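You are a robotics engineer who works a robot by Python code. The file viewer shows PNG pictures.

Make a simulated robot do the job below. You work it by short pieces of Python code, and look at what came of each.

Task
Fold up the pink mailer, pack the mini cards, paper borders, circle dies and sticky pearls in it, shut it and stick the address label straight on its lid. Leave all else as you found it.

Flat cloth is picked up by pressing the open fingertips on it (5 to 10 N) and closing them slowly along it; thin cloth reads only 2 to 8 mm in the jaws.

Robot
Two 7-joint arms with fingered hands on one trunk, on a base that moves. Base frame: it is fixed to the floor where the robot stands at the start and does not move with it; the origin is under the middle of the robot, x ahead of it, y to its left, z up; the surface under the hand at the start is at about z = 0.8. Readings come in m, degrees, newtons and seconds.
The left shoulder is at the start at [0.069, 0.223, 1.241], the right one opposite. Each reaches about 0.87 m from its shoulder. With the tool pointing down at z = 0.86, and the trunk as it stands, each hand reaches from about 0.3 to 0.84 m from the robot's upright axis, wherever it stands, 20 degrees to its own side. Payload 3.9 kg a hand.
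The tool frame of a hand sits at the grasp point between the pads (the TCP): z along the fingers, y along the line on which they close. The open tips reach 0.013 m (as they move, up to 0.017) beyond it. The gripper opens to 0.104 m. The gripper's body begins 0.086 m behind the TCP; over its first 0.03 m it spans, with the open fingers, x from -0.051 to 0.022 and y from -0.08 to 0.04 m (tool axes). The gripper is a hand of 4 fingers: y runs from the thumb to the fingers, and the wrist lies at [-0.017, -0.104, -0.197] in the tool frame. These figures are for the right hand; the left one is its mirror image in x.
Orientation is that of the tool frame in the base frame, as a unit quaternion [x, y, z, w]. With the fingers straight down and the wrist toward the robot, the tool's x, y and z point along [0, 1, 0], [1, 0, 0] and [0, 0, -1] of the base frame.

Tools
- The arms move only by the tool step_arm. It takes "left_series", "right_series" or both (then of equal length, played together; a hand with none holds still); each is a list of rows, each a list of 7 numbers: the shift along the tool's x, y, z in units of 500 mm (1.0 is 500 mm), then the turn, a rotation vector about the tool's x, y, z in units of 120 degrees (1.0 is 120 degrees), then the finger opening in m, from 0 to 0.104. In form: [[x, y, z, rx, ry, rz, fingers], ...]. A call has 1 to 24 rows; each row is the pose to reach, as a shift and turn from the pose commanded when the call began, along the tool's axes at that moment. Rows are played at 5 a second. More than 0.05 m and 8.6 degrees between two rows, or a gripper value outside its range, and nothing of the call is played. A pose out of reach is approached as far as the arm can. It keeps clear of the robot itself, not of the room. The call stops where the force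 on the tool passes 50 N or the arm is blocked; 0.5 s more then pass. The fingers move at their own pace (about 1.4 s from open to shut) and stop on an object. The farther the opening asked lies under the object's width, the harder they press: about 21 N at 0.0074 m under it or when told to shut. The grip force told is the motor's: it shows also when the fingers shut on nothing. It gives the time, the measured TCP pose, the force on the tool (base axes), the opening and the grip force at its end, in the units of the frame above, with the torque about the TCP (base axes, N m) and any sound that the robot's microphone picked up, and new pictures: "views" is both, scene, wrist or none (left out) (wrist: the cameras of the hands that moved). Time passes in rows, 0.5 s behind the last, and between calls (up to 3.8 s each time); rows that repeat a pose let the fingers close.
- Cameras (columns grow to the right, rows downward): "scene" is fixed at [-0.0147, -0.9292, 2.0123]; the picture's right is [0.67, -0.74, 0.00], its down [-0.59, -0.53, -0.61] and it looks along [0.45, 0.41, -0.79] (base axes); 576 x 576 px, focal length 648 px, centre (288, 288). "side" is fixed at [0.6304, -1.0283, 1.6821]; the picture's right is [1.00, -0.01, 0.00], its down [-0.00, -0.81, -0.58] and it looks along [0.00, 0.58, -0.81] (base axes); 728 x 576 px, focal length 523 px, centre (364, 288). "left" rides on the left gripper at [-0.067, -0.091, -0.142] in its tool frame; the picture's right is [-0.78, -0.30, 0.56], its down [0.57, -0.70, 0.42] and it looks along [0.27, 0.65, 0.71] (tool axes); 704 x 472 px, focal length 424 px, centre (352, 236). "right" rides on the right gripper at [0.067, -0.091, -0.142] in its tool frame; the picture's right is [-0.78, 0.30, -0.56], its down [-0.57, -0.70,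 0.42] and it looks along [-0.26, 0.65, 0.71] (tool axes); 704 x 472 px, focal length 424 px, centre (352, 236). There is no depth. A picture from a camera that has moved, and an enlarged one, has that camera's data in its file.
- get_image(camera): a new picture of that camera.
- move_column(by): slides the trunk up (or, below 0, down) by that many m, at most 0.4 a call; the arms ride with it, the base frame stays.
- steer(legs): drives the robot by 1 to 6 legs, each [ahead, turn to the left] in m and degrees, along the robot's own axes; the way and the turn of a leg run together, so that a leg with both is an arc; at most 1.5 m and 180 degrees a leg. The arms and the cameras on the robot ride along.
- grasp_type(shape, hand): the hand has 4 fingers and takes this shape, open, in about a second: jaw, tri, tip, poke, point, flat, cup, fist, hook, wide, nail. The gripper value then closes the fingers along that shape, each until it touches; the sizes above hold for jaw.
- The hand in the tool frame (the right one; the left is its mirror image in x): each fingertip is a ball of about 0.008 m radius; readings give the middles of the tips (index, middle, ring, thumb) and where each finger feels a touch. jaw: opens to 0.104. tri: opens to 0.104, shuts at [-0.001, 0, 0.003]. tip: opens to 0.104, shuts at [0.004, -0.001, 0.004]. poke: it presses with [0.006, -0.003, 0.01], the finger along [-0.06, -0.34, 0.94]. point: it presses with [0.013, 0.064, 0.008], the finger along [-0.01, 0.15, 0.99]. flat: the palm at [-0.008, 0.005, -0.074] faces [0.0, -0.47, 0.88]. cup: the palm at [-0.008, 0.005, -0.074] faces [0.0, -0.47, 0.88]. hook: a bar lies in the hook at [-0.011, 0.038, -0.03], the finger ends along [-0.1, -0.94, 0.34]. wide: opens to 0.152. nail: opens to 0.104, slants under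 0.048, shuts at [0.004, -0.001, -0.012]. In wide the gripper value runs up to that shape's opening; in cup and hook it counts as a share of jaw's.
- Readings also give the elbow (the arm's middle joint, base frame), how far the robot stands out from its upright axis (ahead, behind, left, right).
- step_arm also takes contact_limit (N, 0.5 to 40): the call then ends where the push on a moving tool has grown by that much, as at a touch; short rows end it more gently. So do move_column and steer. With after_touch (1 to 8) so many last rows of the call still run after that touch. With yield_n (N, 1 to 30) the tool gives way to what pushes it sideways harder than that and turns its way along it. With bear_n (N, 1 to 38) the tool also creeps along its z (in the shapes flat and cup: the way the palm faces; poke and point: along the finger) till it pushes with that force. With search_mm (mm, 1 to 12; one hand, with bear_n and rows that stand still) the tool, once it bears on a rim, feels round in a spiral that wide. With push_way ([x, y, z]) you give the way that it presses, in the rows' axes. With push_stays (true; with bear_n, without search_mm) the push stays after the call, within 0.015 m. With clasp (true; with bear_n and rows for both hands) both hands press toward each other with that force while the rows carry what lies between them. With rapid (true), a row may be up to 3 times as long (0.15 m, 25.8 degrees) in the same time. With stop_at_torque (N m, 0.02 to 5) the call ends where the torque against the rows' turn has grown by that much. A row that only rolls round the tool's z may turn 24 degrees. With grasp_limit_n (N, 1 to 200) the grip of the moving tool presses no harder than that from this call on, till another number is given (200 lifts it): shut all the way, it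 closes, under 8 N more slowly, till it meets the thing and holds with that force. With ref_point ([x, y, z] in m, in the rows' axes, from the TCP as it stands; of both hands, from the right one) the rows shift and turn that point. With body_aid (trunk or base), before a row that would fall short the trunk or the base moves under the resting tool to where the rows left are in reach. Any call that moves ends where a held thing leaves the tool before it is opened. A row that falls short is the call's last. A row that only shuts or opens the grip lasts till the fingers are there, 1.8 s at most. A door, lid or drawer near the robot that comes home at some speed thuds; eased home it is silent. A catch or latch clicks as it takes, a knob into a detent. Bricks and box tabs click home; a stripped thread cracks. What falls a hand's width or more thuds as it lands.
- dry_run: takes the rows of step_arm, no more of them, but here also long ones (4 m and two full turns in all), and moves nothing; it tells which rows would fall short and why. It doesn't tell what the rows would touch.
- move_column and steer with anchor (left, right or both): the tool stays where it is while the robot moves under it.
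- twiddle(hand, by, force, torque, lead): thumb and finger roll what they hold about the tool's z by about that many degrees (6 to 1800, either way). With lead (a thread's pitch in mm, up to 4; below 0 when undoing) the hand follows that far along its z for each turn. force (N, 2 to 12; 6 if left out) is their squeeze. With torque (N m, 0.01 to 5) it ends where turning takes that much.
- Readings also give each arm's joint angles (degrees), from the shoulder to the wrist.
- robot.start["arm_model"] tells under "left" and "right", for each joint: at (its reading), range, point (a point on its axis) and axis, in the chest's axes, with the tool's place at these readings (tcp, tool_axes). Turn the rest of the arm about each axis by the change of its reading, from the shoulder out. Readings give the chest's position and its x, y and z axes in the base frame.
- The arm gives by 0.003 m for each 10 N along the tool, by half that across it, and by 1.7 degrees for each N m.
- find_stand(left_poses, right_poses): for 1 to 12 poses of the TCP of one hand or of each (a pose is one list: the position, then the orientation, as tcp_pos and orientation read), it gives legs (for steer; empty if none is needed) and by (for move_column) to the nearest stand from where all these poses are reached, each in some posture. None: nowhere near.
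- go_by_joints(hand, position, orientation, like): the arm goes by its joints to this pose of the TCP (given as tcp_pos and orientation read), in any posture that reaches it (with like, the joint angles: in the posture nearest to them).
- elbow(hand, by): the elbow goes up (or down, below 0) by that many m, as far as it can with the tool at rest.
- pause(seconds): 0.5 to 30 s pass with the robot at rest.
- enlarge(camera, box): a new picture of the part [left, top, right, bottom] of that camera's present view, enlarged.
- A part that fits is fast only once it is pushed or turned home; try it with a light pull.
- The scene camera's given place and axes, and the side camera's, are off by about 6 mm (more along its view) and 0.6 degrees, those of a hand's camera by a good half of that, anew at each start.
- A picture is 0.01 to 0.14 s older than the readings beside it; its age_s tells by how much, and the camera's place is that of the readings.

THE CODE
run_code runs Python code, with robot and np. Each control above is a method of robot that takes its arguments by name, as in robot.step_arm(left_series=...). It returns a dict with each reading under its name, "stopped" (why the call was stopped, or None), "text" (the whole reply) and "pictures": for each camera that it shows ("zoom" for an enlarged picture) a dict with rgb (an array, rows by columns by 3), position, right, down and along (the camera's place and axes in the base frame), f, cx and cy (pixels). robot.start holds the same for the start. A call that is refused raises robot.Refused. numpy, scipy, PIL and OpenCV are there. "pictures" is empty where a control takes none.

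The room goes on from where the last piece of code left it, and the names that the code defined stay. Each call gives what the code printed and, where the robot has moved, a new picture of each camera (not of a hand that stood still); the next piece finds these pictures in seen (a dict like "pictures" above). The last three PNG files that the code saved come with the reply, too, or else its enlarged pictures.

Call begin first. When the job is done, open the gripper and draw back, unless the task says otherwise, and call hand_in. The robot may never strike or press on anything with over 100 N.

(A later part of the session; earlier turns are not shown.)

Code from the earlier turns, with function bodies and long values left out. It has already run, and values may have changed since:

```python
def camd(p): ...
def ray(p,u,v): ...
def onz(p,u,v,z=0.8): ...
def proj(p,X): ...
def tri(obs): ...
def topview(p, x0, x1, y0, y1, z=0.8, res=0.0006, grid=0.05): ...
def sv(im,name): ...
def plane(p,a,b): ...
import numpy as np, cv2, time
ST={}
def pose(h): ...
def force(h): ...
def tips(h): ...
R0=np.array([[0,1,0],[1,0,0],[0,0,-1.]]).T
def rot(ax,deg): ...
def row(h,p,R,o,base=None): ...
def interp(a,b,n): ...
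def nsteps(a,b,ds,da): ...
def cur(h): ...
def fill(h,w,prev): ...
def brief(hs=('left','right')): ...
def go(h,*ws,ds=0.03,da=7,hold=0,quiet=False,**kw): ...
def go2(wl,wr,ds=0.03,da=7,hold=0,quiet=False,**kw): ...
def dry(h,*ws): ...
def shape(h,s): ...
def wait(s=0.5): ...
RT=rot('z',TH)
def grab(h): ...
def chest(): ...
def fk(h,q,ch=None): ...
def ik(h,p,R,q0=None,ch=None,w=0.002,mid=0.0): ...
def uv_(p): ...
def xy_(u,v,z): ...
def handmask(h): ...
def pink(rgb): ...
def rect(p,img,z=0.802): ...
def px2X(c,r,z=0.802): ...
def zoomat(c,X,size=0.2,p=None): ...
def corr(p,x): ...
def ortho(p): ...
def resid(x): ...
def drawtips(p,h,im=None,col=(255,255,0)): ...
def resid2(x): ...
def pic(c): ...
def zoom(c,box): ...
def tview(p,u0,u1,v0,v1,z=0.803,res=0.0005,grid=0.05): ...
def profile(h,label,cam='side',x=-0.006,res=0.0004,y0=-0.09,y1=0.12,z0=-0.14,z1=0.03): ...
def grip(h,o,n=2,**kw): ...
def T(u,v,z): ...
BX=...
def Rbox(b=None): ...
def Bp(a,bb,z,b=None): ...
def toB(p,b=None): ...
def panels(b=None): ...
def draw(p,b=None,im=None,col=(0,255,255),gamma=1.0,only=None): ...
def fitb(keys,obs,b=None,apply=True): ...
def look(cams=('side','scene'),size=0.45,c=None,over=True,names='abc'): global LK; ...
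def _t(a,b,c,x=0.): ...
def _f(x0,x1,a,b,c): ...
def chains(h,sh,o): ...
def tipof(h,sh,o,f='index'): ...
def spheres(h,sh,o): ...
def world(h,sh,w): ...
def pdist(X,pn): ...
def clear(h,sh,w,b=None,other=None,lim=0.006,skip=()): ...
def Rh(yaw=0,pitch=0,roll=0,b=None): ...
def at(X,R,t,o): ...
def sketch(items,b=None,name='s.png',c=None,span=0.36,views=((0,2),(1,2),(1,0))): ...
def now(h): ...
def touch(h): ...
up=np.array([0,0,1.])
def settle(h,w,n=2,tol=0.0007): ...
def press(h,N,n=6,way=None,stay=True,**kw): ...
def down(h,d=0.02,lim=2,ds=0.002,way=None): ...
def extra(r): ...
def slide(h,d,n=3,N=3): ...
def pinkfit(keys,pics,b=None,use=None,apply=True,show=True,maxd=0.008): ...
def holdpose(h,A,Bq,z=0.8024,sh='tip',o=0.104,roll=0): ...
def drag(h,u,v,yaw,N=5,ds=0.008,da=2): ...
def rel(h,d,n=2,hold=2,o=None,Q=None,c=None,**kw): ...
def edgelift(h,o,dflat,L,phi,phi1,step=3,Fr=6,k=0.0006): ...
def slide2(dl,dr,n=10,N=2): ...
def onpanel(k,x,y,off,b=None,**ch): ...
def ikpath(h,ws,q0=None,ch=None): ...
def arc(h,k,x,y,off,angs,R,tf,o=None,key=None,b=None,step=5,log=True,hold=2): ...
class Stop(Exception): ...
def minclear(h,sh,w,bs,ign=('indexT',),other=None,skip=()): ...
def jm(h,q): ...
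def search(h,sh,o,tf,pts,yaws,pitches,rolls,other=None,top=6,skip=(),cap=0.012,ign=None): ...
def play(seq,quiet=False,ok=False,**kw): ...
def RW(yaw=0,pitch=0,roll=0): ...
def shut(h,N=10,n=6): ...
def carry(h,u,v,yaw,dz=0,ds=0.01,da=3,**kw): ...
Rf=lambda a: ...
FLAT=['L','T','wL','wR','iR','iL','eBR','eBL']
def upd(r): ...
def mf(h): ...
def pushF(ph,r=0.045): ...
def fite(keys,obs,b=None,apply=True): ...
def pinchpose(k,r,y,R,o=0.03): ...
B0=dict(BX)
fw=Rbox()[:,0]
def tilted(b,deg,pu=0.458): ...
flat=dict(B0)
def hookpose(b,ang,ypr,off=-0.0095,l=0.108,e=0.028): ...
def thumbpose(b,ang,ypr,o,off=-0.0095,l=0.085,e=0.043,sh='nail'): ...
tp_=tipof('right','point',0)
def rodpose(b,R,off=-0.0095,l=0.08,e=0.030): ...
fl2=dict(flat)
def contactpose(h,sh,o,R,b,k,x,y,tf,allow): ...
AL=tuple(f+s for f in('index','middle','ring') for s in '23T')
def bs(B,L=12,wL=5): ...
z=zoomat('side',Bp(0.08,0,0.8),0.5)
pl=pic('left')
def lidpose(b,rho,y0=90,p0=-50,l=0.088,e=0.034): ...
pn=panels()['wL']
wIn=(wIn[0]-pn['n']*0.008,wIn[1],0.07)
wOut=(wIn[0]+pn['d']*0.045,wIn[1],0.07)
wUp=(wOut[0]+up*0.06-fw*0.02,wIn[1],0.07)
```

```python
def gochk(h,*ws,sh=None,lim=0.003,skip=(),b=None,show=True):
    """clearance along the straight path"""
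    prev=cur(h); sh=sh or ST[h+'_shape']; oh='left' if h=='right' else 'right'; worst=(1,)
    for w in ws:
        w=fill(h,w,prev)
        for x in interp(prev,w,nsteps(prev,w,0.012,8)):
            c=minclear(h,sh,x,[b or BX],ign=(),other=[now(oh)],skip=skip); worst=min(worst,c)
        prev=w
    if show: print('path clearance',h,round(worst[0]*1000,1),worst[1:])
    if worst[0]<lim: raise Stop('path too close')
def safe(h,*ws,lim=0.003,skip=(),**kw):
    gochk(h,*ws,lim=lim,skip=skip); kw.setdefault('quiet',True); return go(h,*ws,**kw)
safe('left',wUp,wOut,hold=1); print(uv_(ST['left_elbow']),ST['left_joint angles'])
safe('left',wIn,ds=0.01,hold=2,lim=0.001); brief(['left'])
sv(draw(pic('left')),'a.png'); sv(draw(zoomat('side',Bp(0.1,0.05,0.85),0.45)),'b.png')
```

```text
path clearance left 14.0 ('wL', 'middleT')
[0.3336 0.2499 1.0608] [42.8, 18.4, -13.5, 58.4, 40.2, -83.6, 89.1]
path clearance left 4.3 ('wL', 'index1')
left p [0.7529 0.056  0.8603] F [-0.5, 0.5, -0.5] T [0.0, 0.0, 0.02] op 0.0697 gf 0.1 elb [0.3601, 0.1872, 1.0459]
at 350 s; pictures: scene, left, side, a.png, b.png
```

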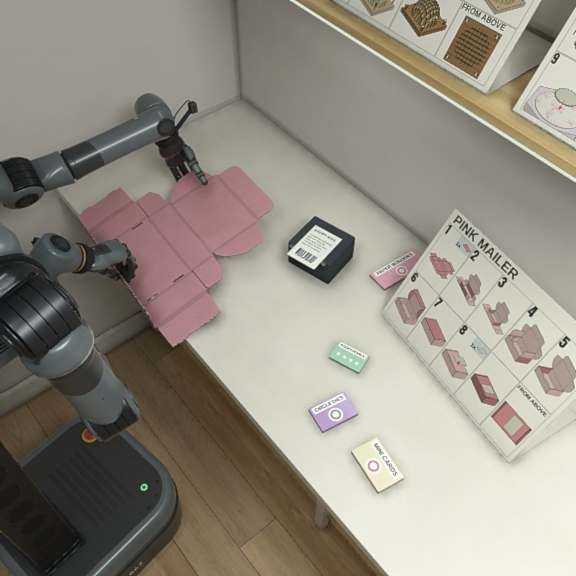

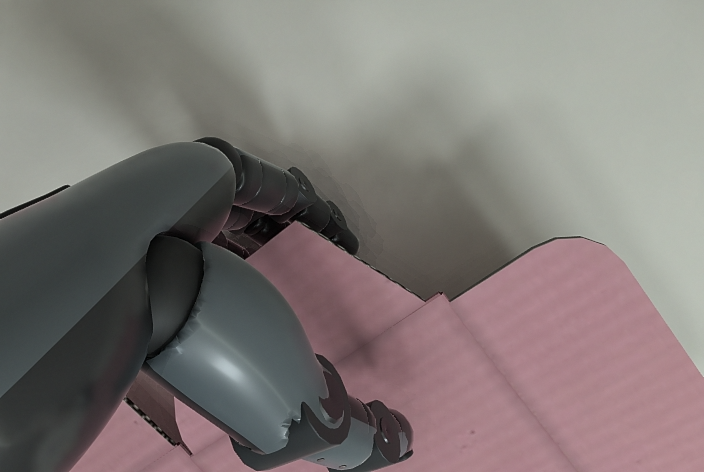

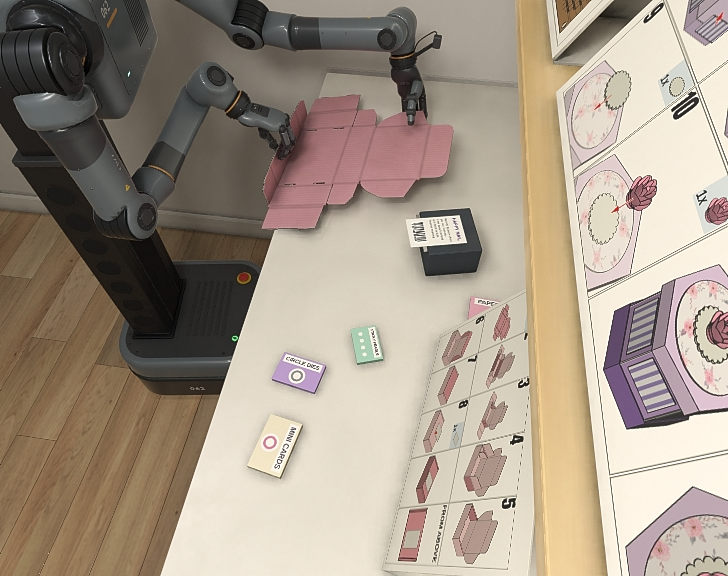

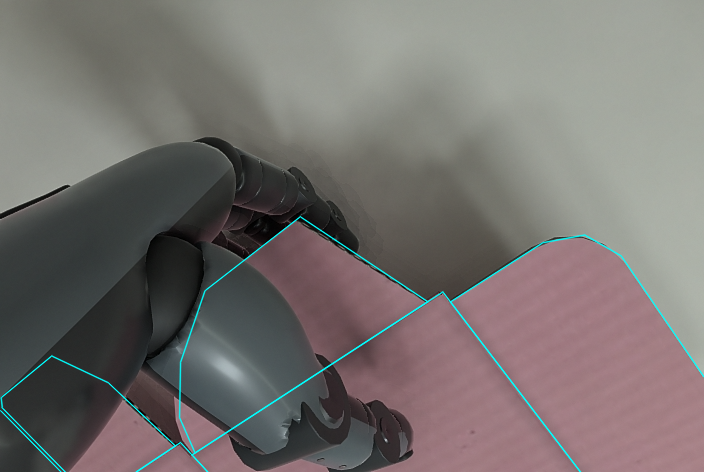

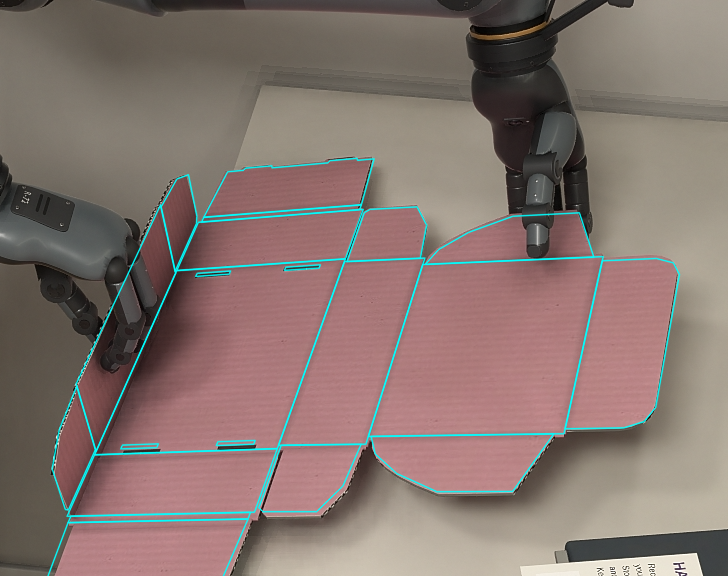

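```python
rel('right',up*0.0035+fw*0.002,n=3); print(mf('right'),mf('left'),ST.get('left_touch'))
grip('right',0.035,3); p,R=pose('right'); go('right',(p-R[:,2]*0.05,R),ds=0.012,quiet=True)
z=zoomat('side',Bp(0.08,0,0.8),0.5); pl=pic('left'); pinkfit(['u','v','yaw','z','ry','B'],[z,pl],use=FLAT,maxd=0.012); sv(draw(z),'a.png')
flat.update(u=BX['u']+0.001,v=BX['v'],yaw=BX['yaw'])
def sched(B):
    t=np.clip((B-15)/90,0,1); L=3+9*np.clip(B/25,0,1); b=bs(B,L); return b,lidpose(b,(B+L)*(1-0.33*t),90-25*t,-50)
for B in (10,30,60,90,106):
    b,w=sched(B); print(B,minclear('left','jaw',w,[b],ign=AL),ikpath('left',[w]))
b,w=sched(107)
search('right','point',0,'index',[(Bp(0.022,0.01,0.8104,flat),b)],range(0,61,15),range(-20,21,10),(-15,0,15,30),other=[('left','jaw',w),('left','jaw',sched(80)[1])],cap=0.009,top=6);
```

```text
[-0.07  1.11  1.75] [-0.22  0.53 -0.26] None
{'u': 0.4988, 'v': 0.0738, 'yaw': -4.692, 'z': 0.8109, 'ry': -9.0375, 'B': -0.8754} n 61 med 0.11
10 (0.0015588170098746797, 'wL', 'index1') [(array([ 38.,  16., -18.,  66.,  38., -80.,  94.]), np.float64(0.0), np.float64(0.0), array([0.32, 0.24, 1.04]))]
30 (0.00035472969628365554, 'wL', 'index1') [(array([ 18.,  19., -13.,  96.,  32., -69.,  88.]), np.float64(0.0), np.float64(0.0), array([0.23, 0.26, 0.99]))]
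60 (0.0017662053766861717, 'wL', 'index1') [(array([ -1.,  20., -11., 119.,  31., -55.,  75.]), np.float64(0.0), np.float64(0.0), array([0.12, 0.26, 0.97]))]
90 (0.008984812571584103, 'wL', 'ring1') [(array([-21.,  30., -12., 132.,  31., -33.,  67.]), np.float64(0.0), np.float64(0.0), array([0.01, 0.29, 1.  ]))]
106 (0.00947838813950992, 'wL', 'ring1') [(array([-31.,  40., -15., 134.,  21., -16.,  73.]), np.float64(0.0), np.float64(0.0), array([-0.03,  0.31,  1.04]))]
(15, -10, 30) clear 10.3 ('L', 'palm') [ -0.  21. -52. 115.   5. -59.  64.] [ 0.21 -0.36  0.96]
(0, -10, 15) clear 6.8 ('F', 'thumb1') [  2.   8. -59. 108. -16. -81.  78.] [ 0.22 -0.29  0.95]
(30, 0, 30) clear 7.0 ('floor', 'ring1') [  5.  32. -57. 114.   8. -44.  61.] [ 0.25 -0.4   0.98]
(0, -20, 30) clear 6.2 ('T', 'wrist') [ -2.  13. -50. 114.   3. -69.  70.] [ 0.2  -0.32  0.95]
(0, -10, 0) clear 7.7 ('F', 'thumb1') [  9.  -1. -60.  98. -19. -96.  73.] [ 0.24 -0.24  0.96]
(30, 0, 15) clear 5.0 ('L', 'ring1') [  6.  26. -60. 114.  -4. -60.  59.] [ 0.25 -0.37  0.97]
at 354 s; pictures: scene, right, side, a.png
```

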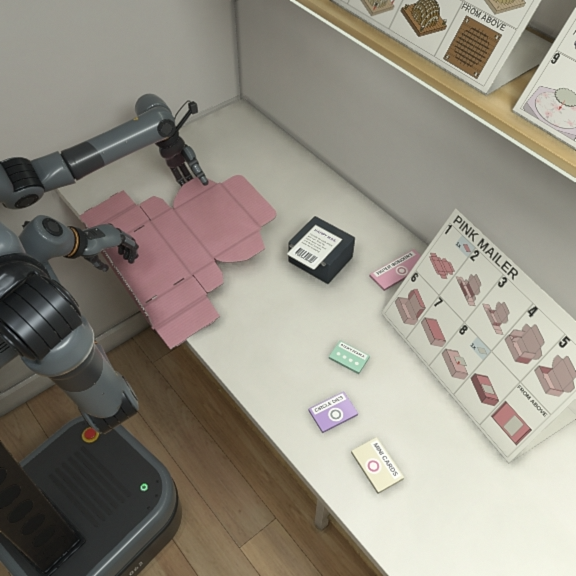

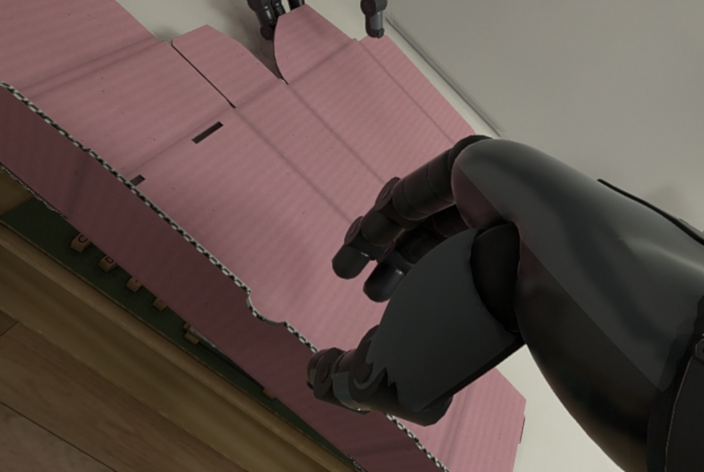

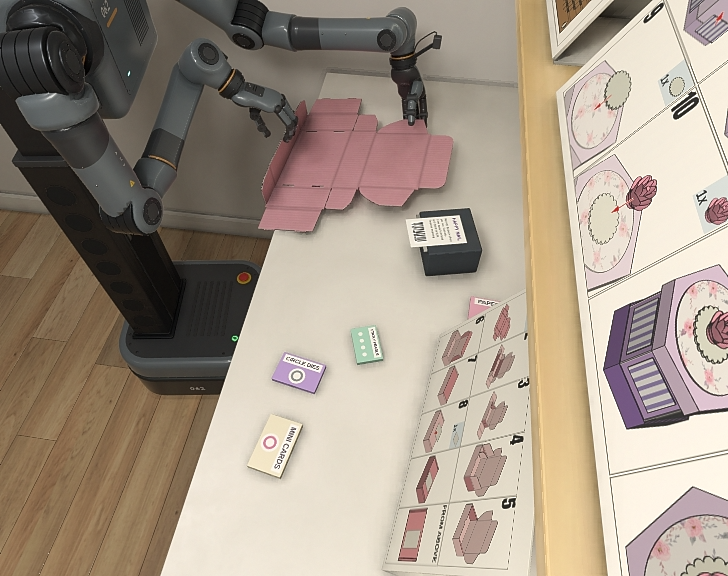

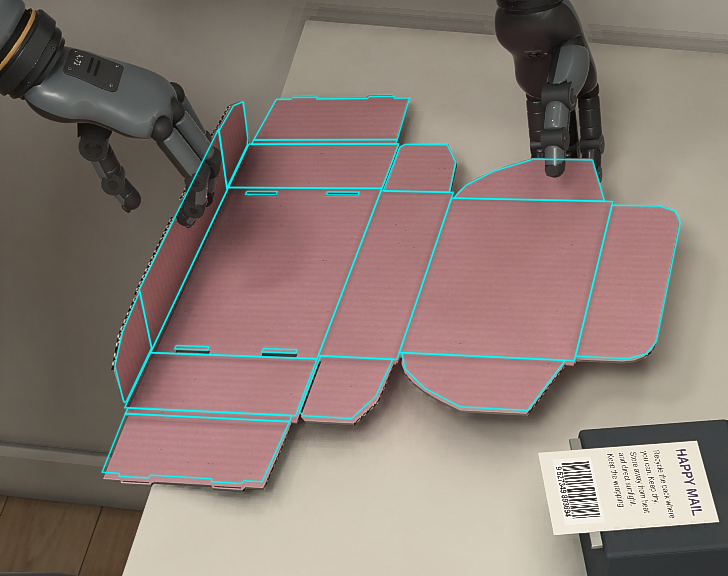

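```python
go('right',(pose('right')[0]+up*0.03,),quiet=True); shape('right','point'); wait(0.5); tr=np.array(ST['right_fingertips'][0])
Rho=Rh(10,-10,20,b=flat); wH=at(Bp(0.024,0.015,0.8104,flat),Rho,tr,0.104)
safe('right',(wH[0]+up*0.10,Rho),(wH[0]+up*0.022,Rho),hold=1); settle('right',(wH[0]+up*0.022,Rho))
go('right',(wH[0]+up*0.002,Rho),ds=0.003,hold=2); press('right',12,n=6,stay=False)
BX.update(flat); BX.update(B=9,L=3,wL=3); print(toB(tips('right'))[0],mf('left'),ST.get('left_touch'))
z=zoomat('side',Bp(0.08,0,0.8),0.5); pl=pic('left'); pinkfit(['u','v','yaw','B','L'],[z,pl],use=FLAT,maxd=0.012); sv(draw(z),'a.png'); sv(draw(pl),'b.png')
```

```text
| left_mean force: [-0.16, 0.25, -0.21] | right_mean force: [-0.13, -0.05, 0.11]
path clearance right 8.3 ('floor', 'indexT')
   | left_mean force: [-0.2, 0.05, -1.43] | left_touch: [[-0.0106, 0.0391, -0.0092], -, -, -] | right_mean force: [-0.85, -0.5, 1.84] | right_touch: [[0.0082, 0.0697, 0.0061], -, -, -]
right p [ 0.4689 -0.002   0.8187] F [-0.2, 0.3, 1.4] T [0.04, -0.15, -0.01] op 0.0001 gf 0.1 elb [0.1748, -0.3491, 0.9565]
   | left_mean force: [0.43, 0.45, -1.08] | left_touch: [[-0.0114, 0.0389, -0.0076], -, -, -] | right_mean force: [-1.97, -1.45, 7.02] | right_touch: [[0.0088, 0.0692, 0.0055], -, -, -]
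right p [ 0.4688 -0.0017  0.8137] F [-3.3, -3.0, 12.0] T [0.14, -0.73, -0.14] op 0.0958 gf 0.0 elb [0.1726, -0.35, 0.959]
[0.0229 0.0165 0.8097] [ 0.32  0.54 -1.08] [[-0.0114, 0.0389, -0.0076], None, None, None]
{'u': 0.5002, 'v': 0.07, 'yaw': -6.093, 'B': 6.3059, 'L': 6.7935} n 84 med 0.16
at 364 s; pictures: scene, right, side, a.png, b.png
```

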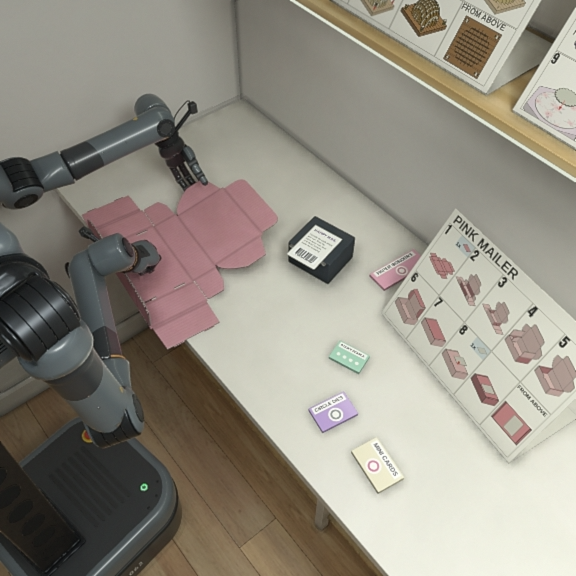

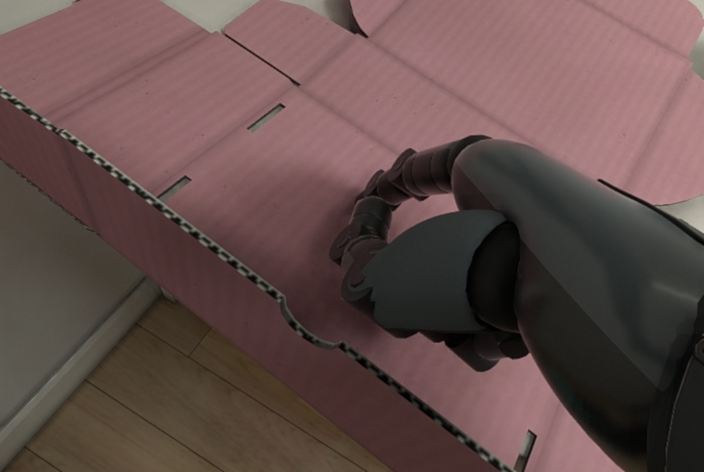

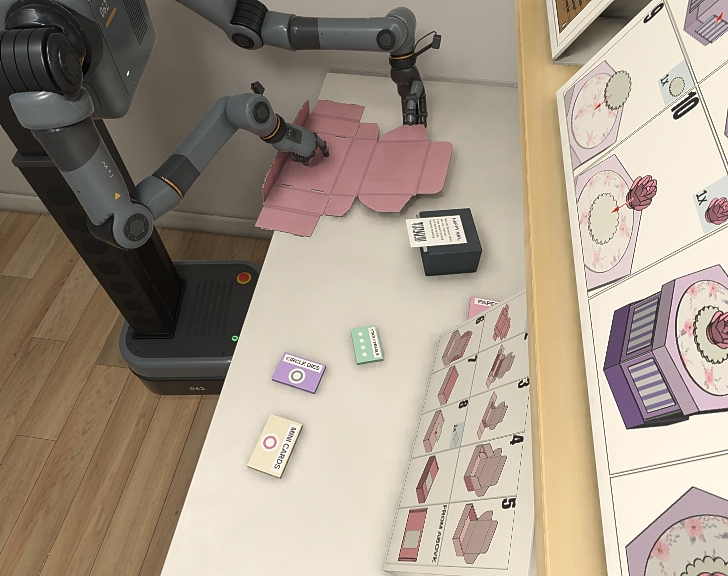

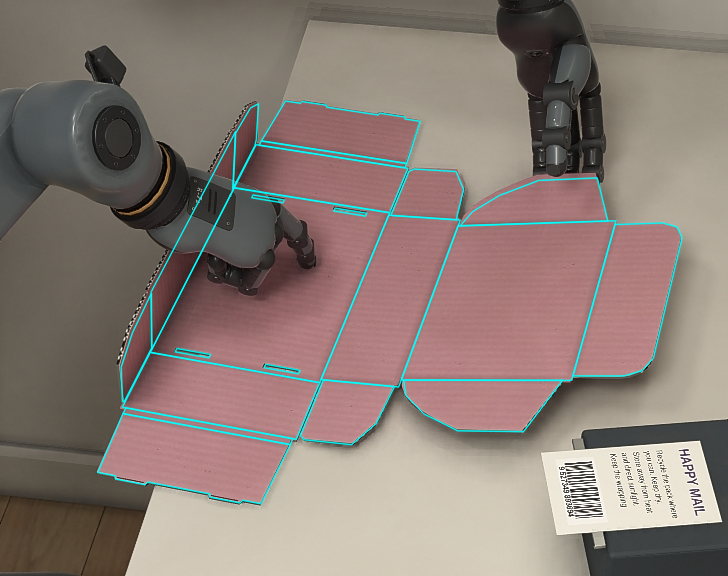

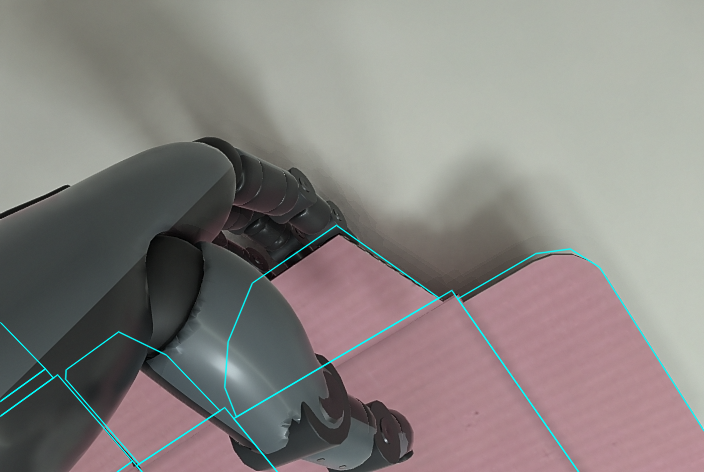

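```python
HOLD='right'
flat.update(u=BX['u'],v=BX['v'],yaw=BX['yaw'])
def sched(B,L=None):
    t=np.clip((B-15)/90,0,1); s_=np.clip(B/22,0,1); L=12*s_ if L is None else L; b=bs(B,L,wL=4+8*s_); return b,lidpose(b,(B+L)*(1-0.33*t),90-25*t,-50,l=0.078,e=0.028)
print(toB(tips('left')),toB(sched(9)[1][0]),toB(pose('left')[0]))
def liftto(B0_,B1,step=4):
    ws=[sched(B)[1] for B in np.linspace(B0_,B1,max(2,int(abs(B1-B0_)/step)+1))[1:]]
    go('left',*ws,ds=0.012,hold=2,quiet=True); b,_=sched(B1); pn=panels(b)['L']
    print(B1,'F',mf('left'),'Fn %.2f'%(np.array(ST['left_mean force'])@pn['n']),[i for i,t in enumerate(ST.get('left_touch') or []) if t],'hold',mf('right'),np.round(uv_(ST['left_elbow']),2)); return b
b=liftto(8,14); b=liftto(14,28); b=liftto(28,45)
BX.update(b); z=zoomat('side',Bp(0.08,0,0.86),0.5); pl=pic('left'); pinkfit(['u','v','yaw'],[z],use=['iR','iL','sR','sL']); pinkfit(['B','L'],[z],use=['eBR','eBL','T','wR','L'],maxd=0.015); sv(draw(z),'a.png'); sv(draw(pl),'b.png')
```

```text
[[0.244  0.1437 0.8296]
 [0.2222 0.1428 0.8248]
 [0.1995 0.1448 0.823 ]
 [0.2195 0.0869 0.8921]] [0.2208 0.1037 0.842 ] [0.226  0.1181 0.8617]
14 F [ 0.91  2.64 -1.1 ] Fn -1.36 [0] hold [-1.89 -2.78 10.94] [0.29 0.24 1.02]
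28 F [ 0.06  1.25 -1.8 ] Fn -1.42 [0] hold [-0.17 -1.48 10.33] [0.23 0.25 0.99]
45 F [ 0.9   1.31 -0.87] Fn -1.23 [0] hold [ 1.   -1.14  9.99] [0.17 0.26 0.97]
{'u': 0.5008, 'v': 0.0701, 'yaw': -7.0633} n 37 med 0.24
{'B': 42.3869, 'L': 28.7485} n 33 med 1.27
at 369 s; pictures: scene, left, side, a.png, b.png
```

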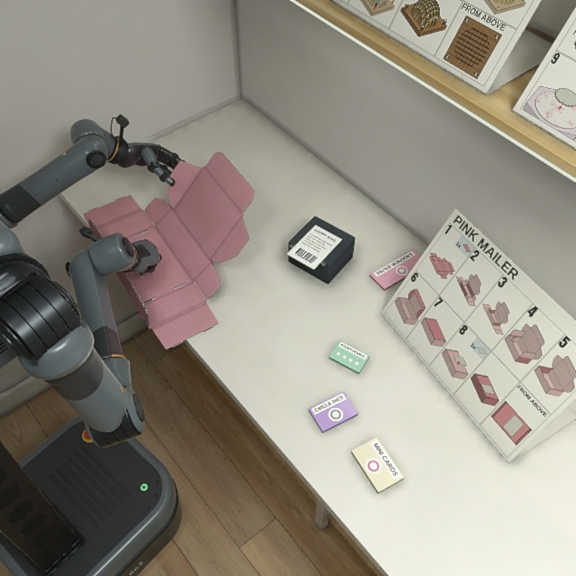

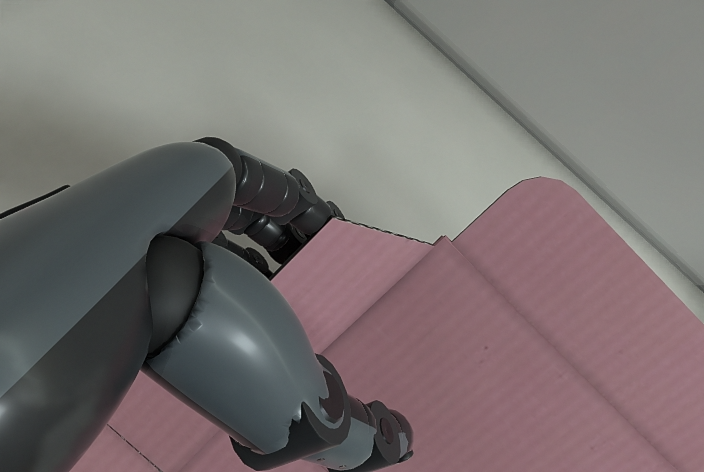

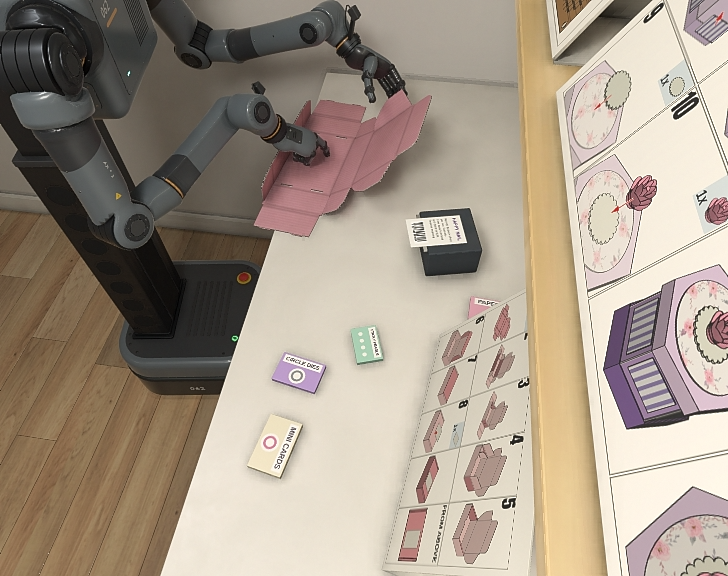

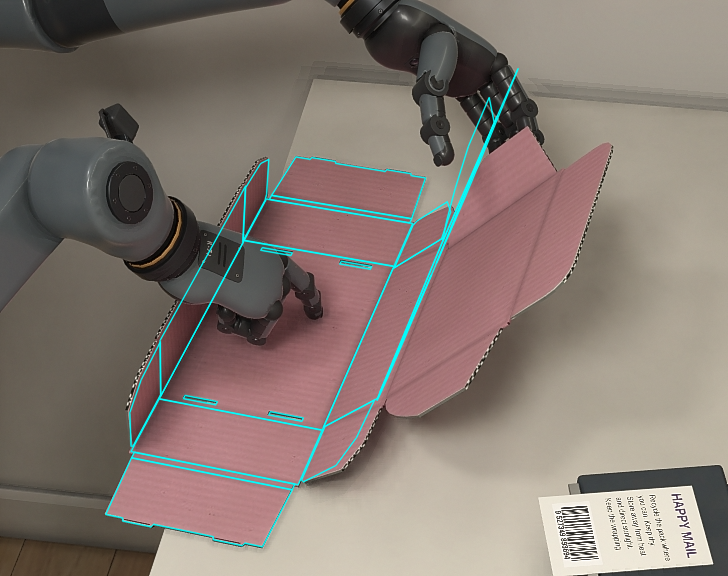

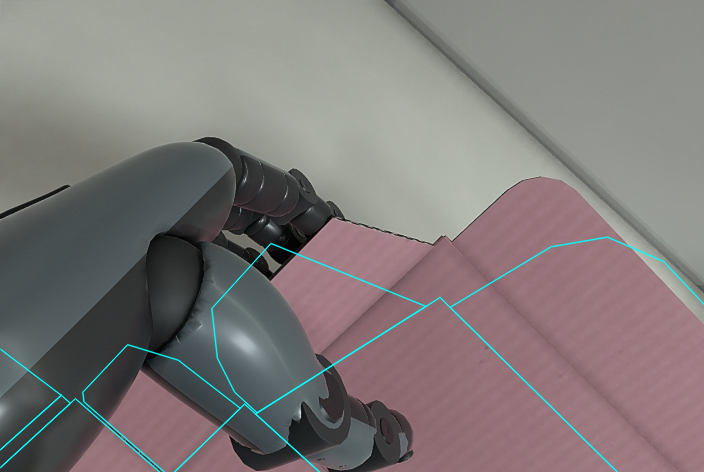

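```python
BX.update(B=42,L=10,wL=20)
fite(['B','L','wL','T','u','v','yaw'],[(pl,'L',2,(445,236)),(pl,'wL',4,(333,217)),(z,'L',1,(512,322)),(z,'L',0,(387,403)),(z,'wL',4,(528,127)),(z,'iR',1,(106,514)),(z,'iR',10,(263,546)),(z,'iL',10,(426,178)),(z,'T',(3,4),(598,210))])
sv(draw(z),'a.png'); pn=panels()['wL']; print([( (t-pn['o'])@np.array([pn['d'],pn['w'],pn['n']]).T) for t in tips('left')])
```

```text
{'B': 33.3144, 'L': 12.9879, 'wL': 35.1817, 'T': -3.8695, 'u': 0.5014, 'v': 0.0697, 'yaw': -7.1384} res mm [-1.2 -0.4 -0.1  0.2 -1.7  1.6  1.3 -1.5  0.3 -0.5  0.   0.7 -0.2  1.   0.5  0.4  0. ]
[array([ 0.0327,  0.1037, -0.0087]), array([ 0.0347,  0.0824, -0.0111]), array([ 0.0406,  0.0604, -0.0131]), array([0.0263, 0.0803, 0.0759])]
at 369 s; pictures: a.png
```

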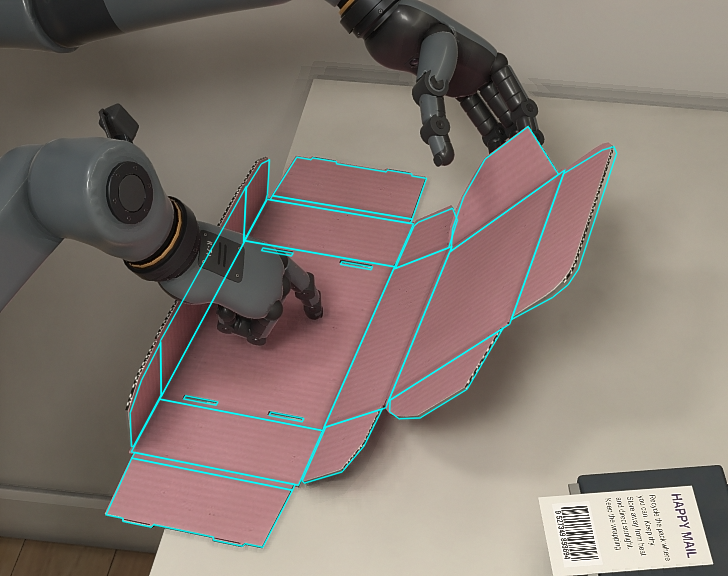

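```python
flat.update(u=BX['u'],v=BX['v'],yaw=BX['yaw'])
WL=[34]
def sched(B,L=13):
    t=np.clip((B-15)/90,0,1); b=bs(B,L,wL=WL[0]); return b,lidpose(b,(B+L)*(1-0.3*t),90-20*t,-55,l=0.078,e=0.018)
for B in (34,55,75,105):
    b,w=sched(B); print(B,clear('left','jaw',w,b,other=now('right')),ikpath('left',[w]))
b=liftto(30,35); b=liftto(35,55); b=liftto(55,75)
BX.update(b); z=zoomat('side',Bp(0.06,0,0.88),0.5); pl=pic('left'); pinkfit(['u','v','yaw'],[z],use=['iR','iL','sR','sL']); sv(draw(z),'a.png'); sv(draw(pl),'b.png')
```

```text
34 {'wL': ('index1', -0.4)} [(array([ 13.,  20., -13., 104.,  40., -68.,  84.]), np.float64(0.0), np.float64(0.0), array([0.2 , 0.27, 0.98]))]
55 {'wL': ('index1', -0.6)} [(array([ -1.,  22., -10., 118.,  40., -56.,  73.]), np.float64(0.0), np.float64(0.0), array([0.12, 0.27, 0.97]))]
75 {'wL': ('ringT', 0.1)} [(array([-13.,  25.,  -9., 127.,  45., -43.,  61.]), np.float64(0.0), np.float64(0.0), array([0.05, 0.27, 0.98]))]
105 {'wL': ('ringT', 0.4)} [(array([-28.,  51., -20., 129.,  28.,  -3.,  77.]), np.float64(0.0), np.float64(0.0), array([-0.02,  0.36,  1.07]))]
35 F [ 1.36  2.45 -1.12] Fn -1.76 [0] hold [ 1.   -1.56 10.68] [0.19 0.26 0.98]
55 F [ 1.43  2.87 -1.47] Fn -1.87 [0, 1, 2] hold [ 2.22 -1.3  10.25] [0.12 0.26 0.97]
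75 F [ 1.84  1.17 -0.11] Fn -1.85 [2] hold [ 1.13 -0.82 10.18] [0.06 0.26 0.97]
{'u': 0.5, 'v': 0.0697, 'yaw': -7.0114} n 29 med 0.19
at 373 s; pictures: scene, left, side, a.png, b.png
```

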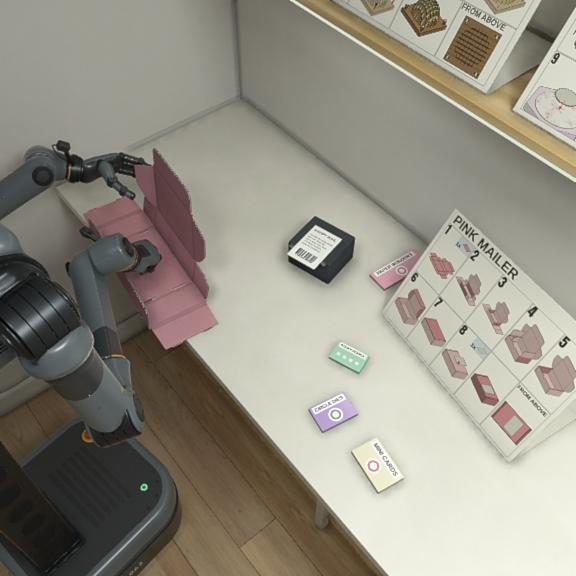

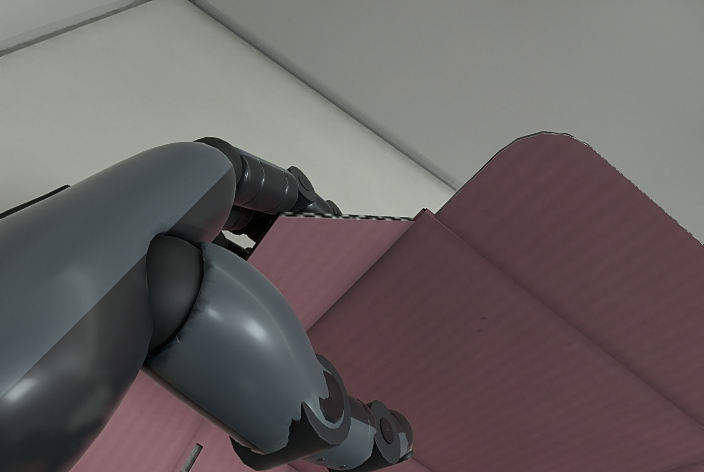

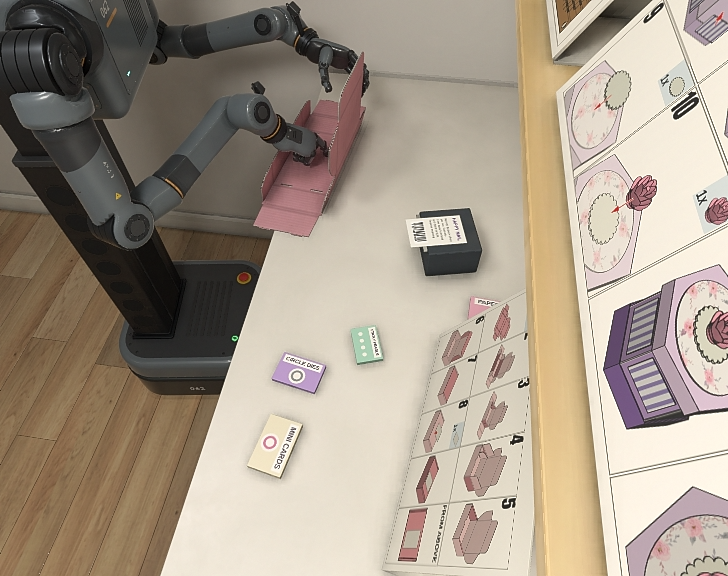

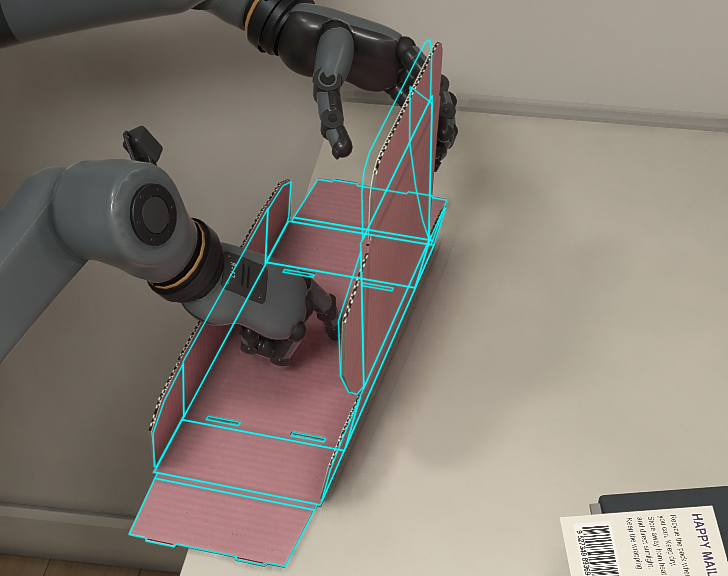

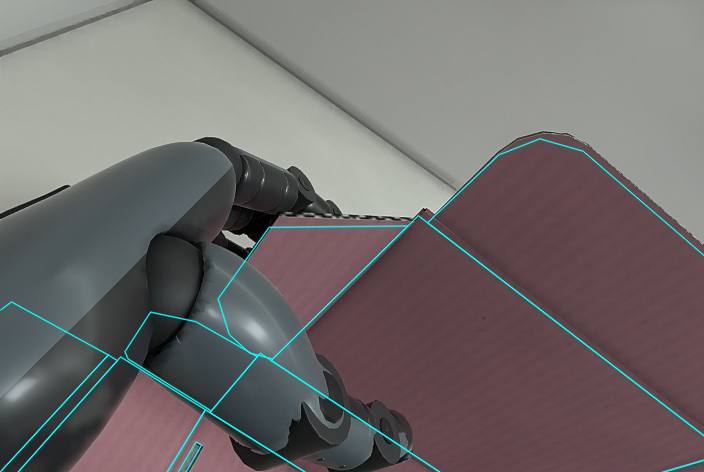

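```python
_pan0=panels
def panels(b=None):
    b=dict(b or BX); b['z']+=0.0012; out=_pan0(b)
    for k,v in out.items():
        if 'n' in v: v['o']=v['o']-0.0012*v['n']; v['P']=v['P']-0.0012*v['n']
    return out
for B in (90,103,108):
    b,w=sched(B,12); print(B,clear('right','point',cur('right'),b,other=('left','jaw',w),lim=0.015,skip=('floor',)))
def sched(B,L=12):
    t=np.clip((B-15)/90,0,1); b=bs(B,L,wL=WL[0]); return b,lidpose(b,(B+L)*(1-0.33*t),90-20*t,-55,l=0.078,e=0.018)
b=liftto(75,90); b=liftto(90,102)
BX.update(b); z=zoomat('side',Bp(0.03,0,0.9),0.45); pinkfit(['u','v','yaw'],[z],use=['iR','iL','sR','sL']); sv(draw(z),'a.png')
b=liftto(102,74); BX.update(B=88,L=0,wL=20); z2=zoomat('side',Bp(0.03,0,0.9),0.45); sv(draw(z2),'b.png'); pr=pic('right'); sv(draw(pr),'c.png')
```

```text
90 {'F': ('thumb1', 8.9), 'table': ('indexT', 1.7)}
103 {'F': ('thumb1', 8.9), 'table': ('indexT', 1.7)}
108 {'F': ('thumb1', 8.9), 'L': ('middle1', 14.3), 'T': ('wrist', 6.5), 'table': ('indexT', 1.7)}
90 F [ 1.38  0.93 -0.19] Fn -1.31 [2] hold [ 0.39 -1.52 10.62] [0.02 0.26 0.99]
102 F [1.01 0.41 0.7 ] Fn -1.20 [2] hold [ 0.29 -1.08 10.16] [-0.02  0.27  1.  ]
{'u': 0.5003, 'v': 0.0704, 'yaw': -6.88} n 28 med 0.12
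74 F [ 0.56  0.03 -0.31] Fn -0.58 [2] hold [ 0.27 -1.29 10.33] [0.07 0.26 0.97]
at 379 s; pictures: scene, right, left, side, a.png, b.png, c.png
```

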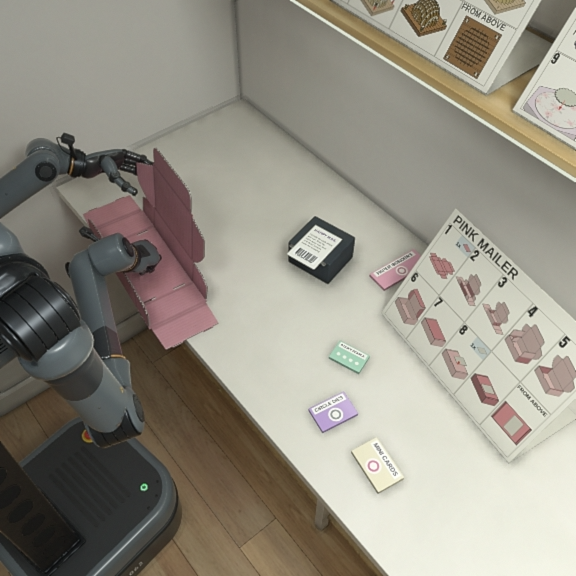

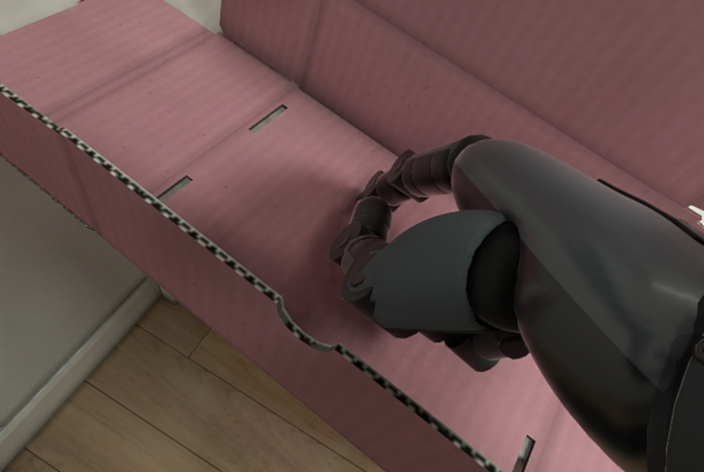

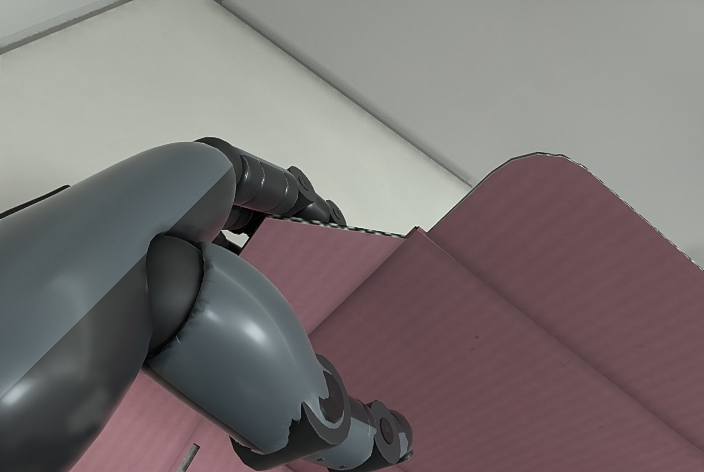

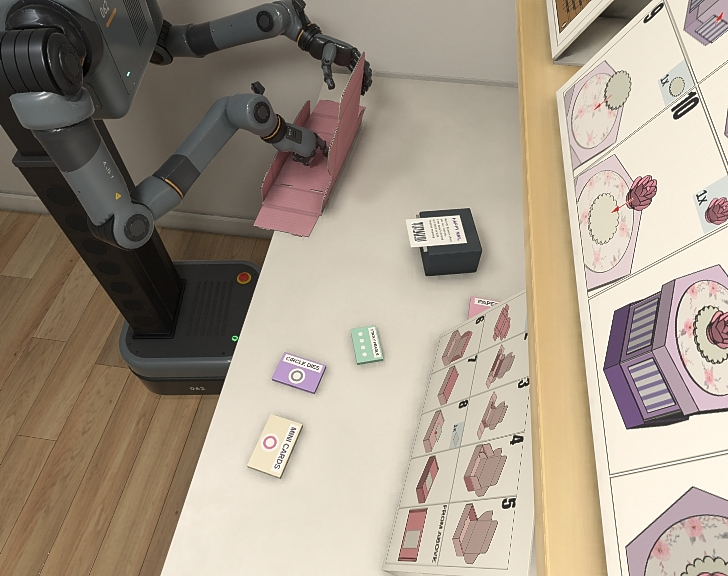

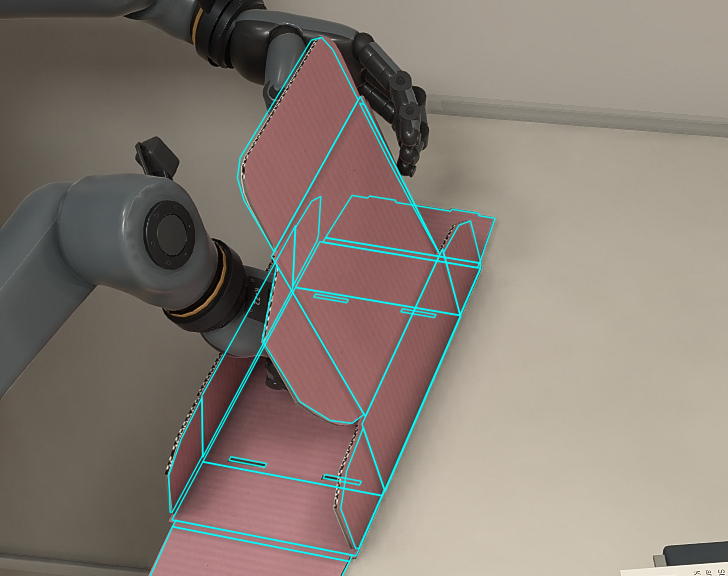

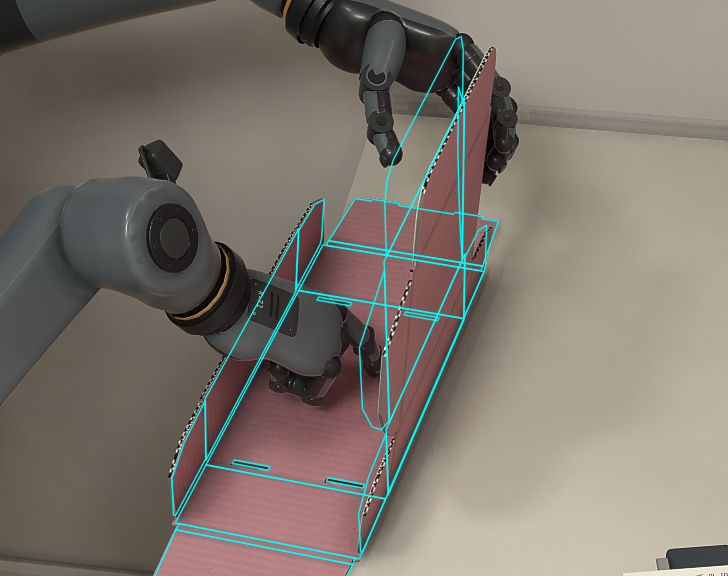

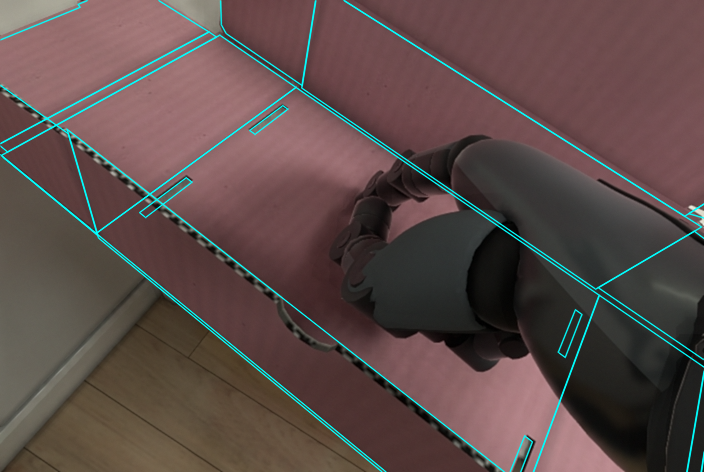

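```python
b=liftto(74,62); BX.update(B=78,L=0,wL=20); z2=zoomat('side',Bp(0.05,0,0.9),0.45); pr=pic('right'); pl=pic('left')
sv(draw(z2),'a.png'); sv(draw(pr),'b.png'); sv(draw(pl),'c.png')
```

```text
62 F [ 0.45  0.56 -0.11] Fn -0.46 [0] hold [ 0.43 -0.85  9.89] [0.11 0.26 0.97]
at 380 s; pictures: scene, left, side, a.png, b.png, c.png
```

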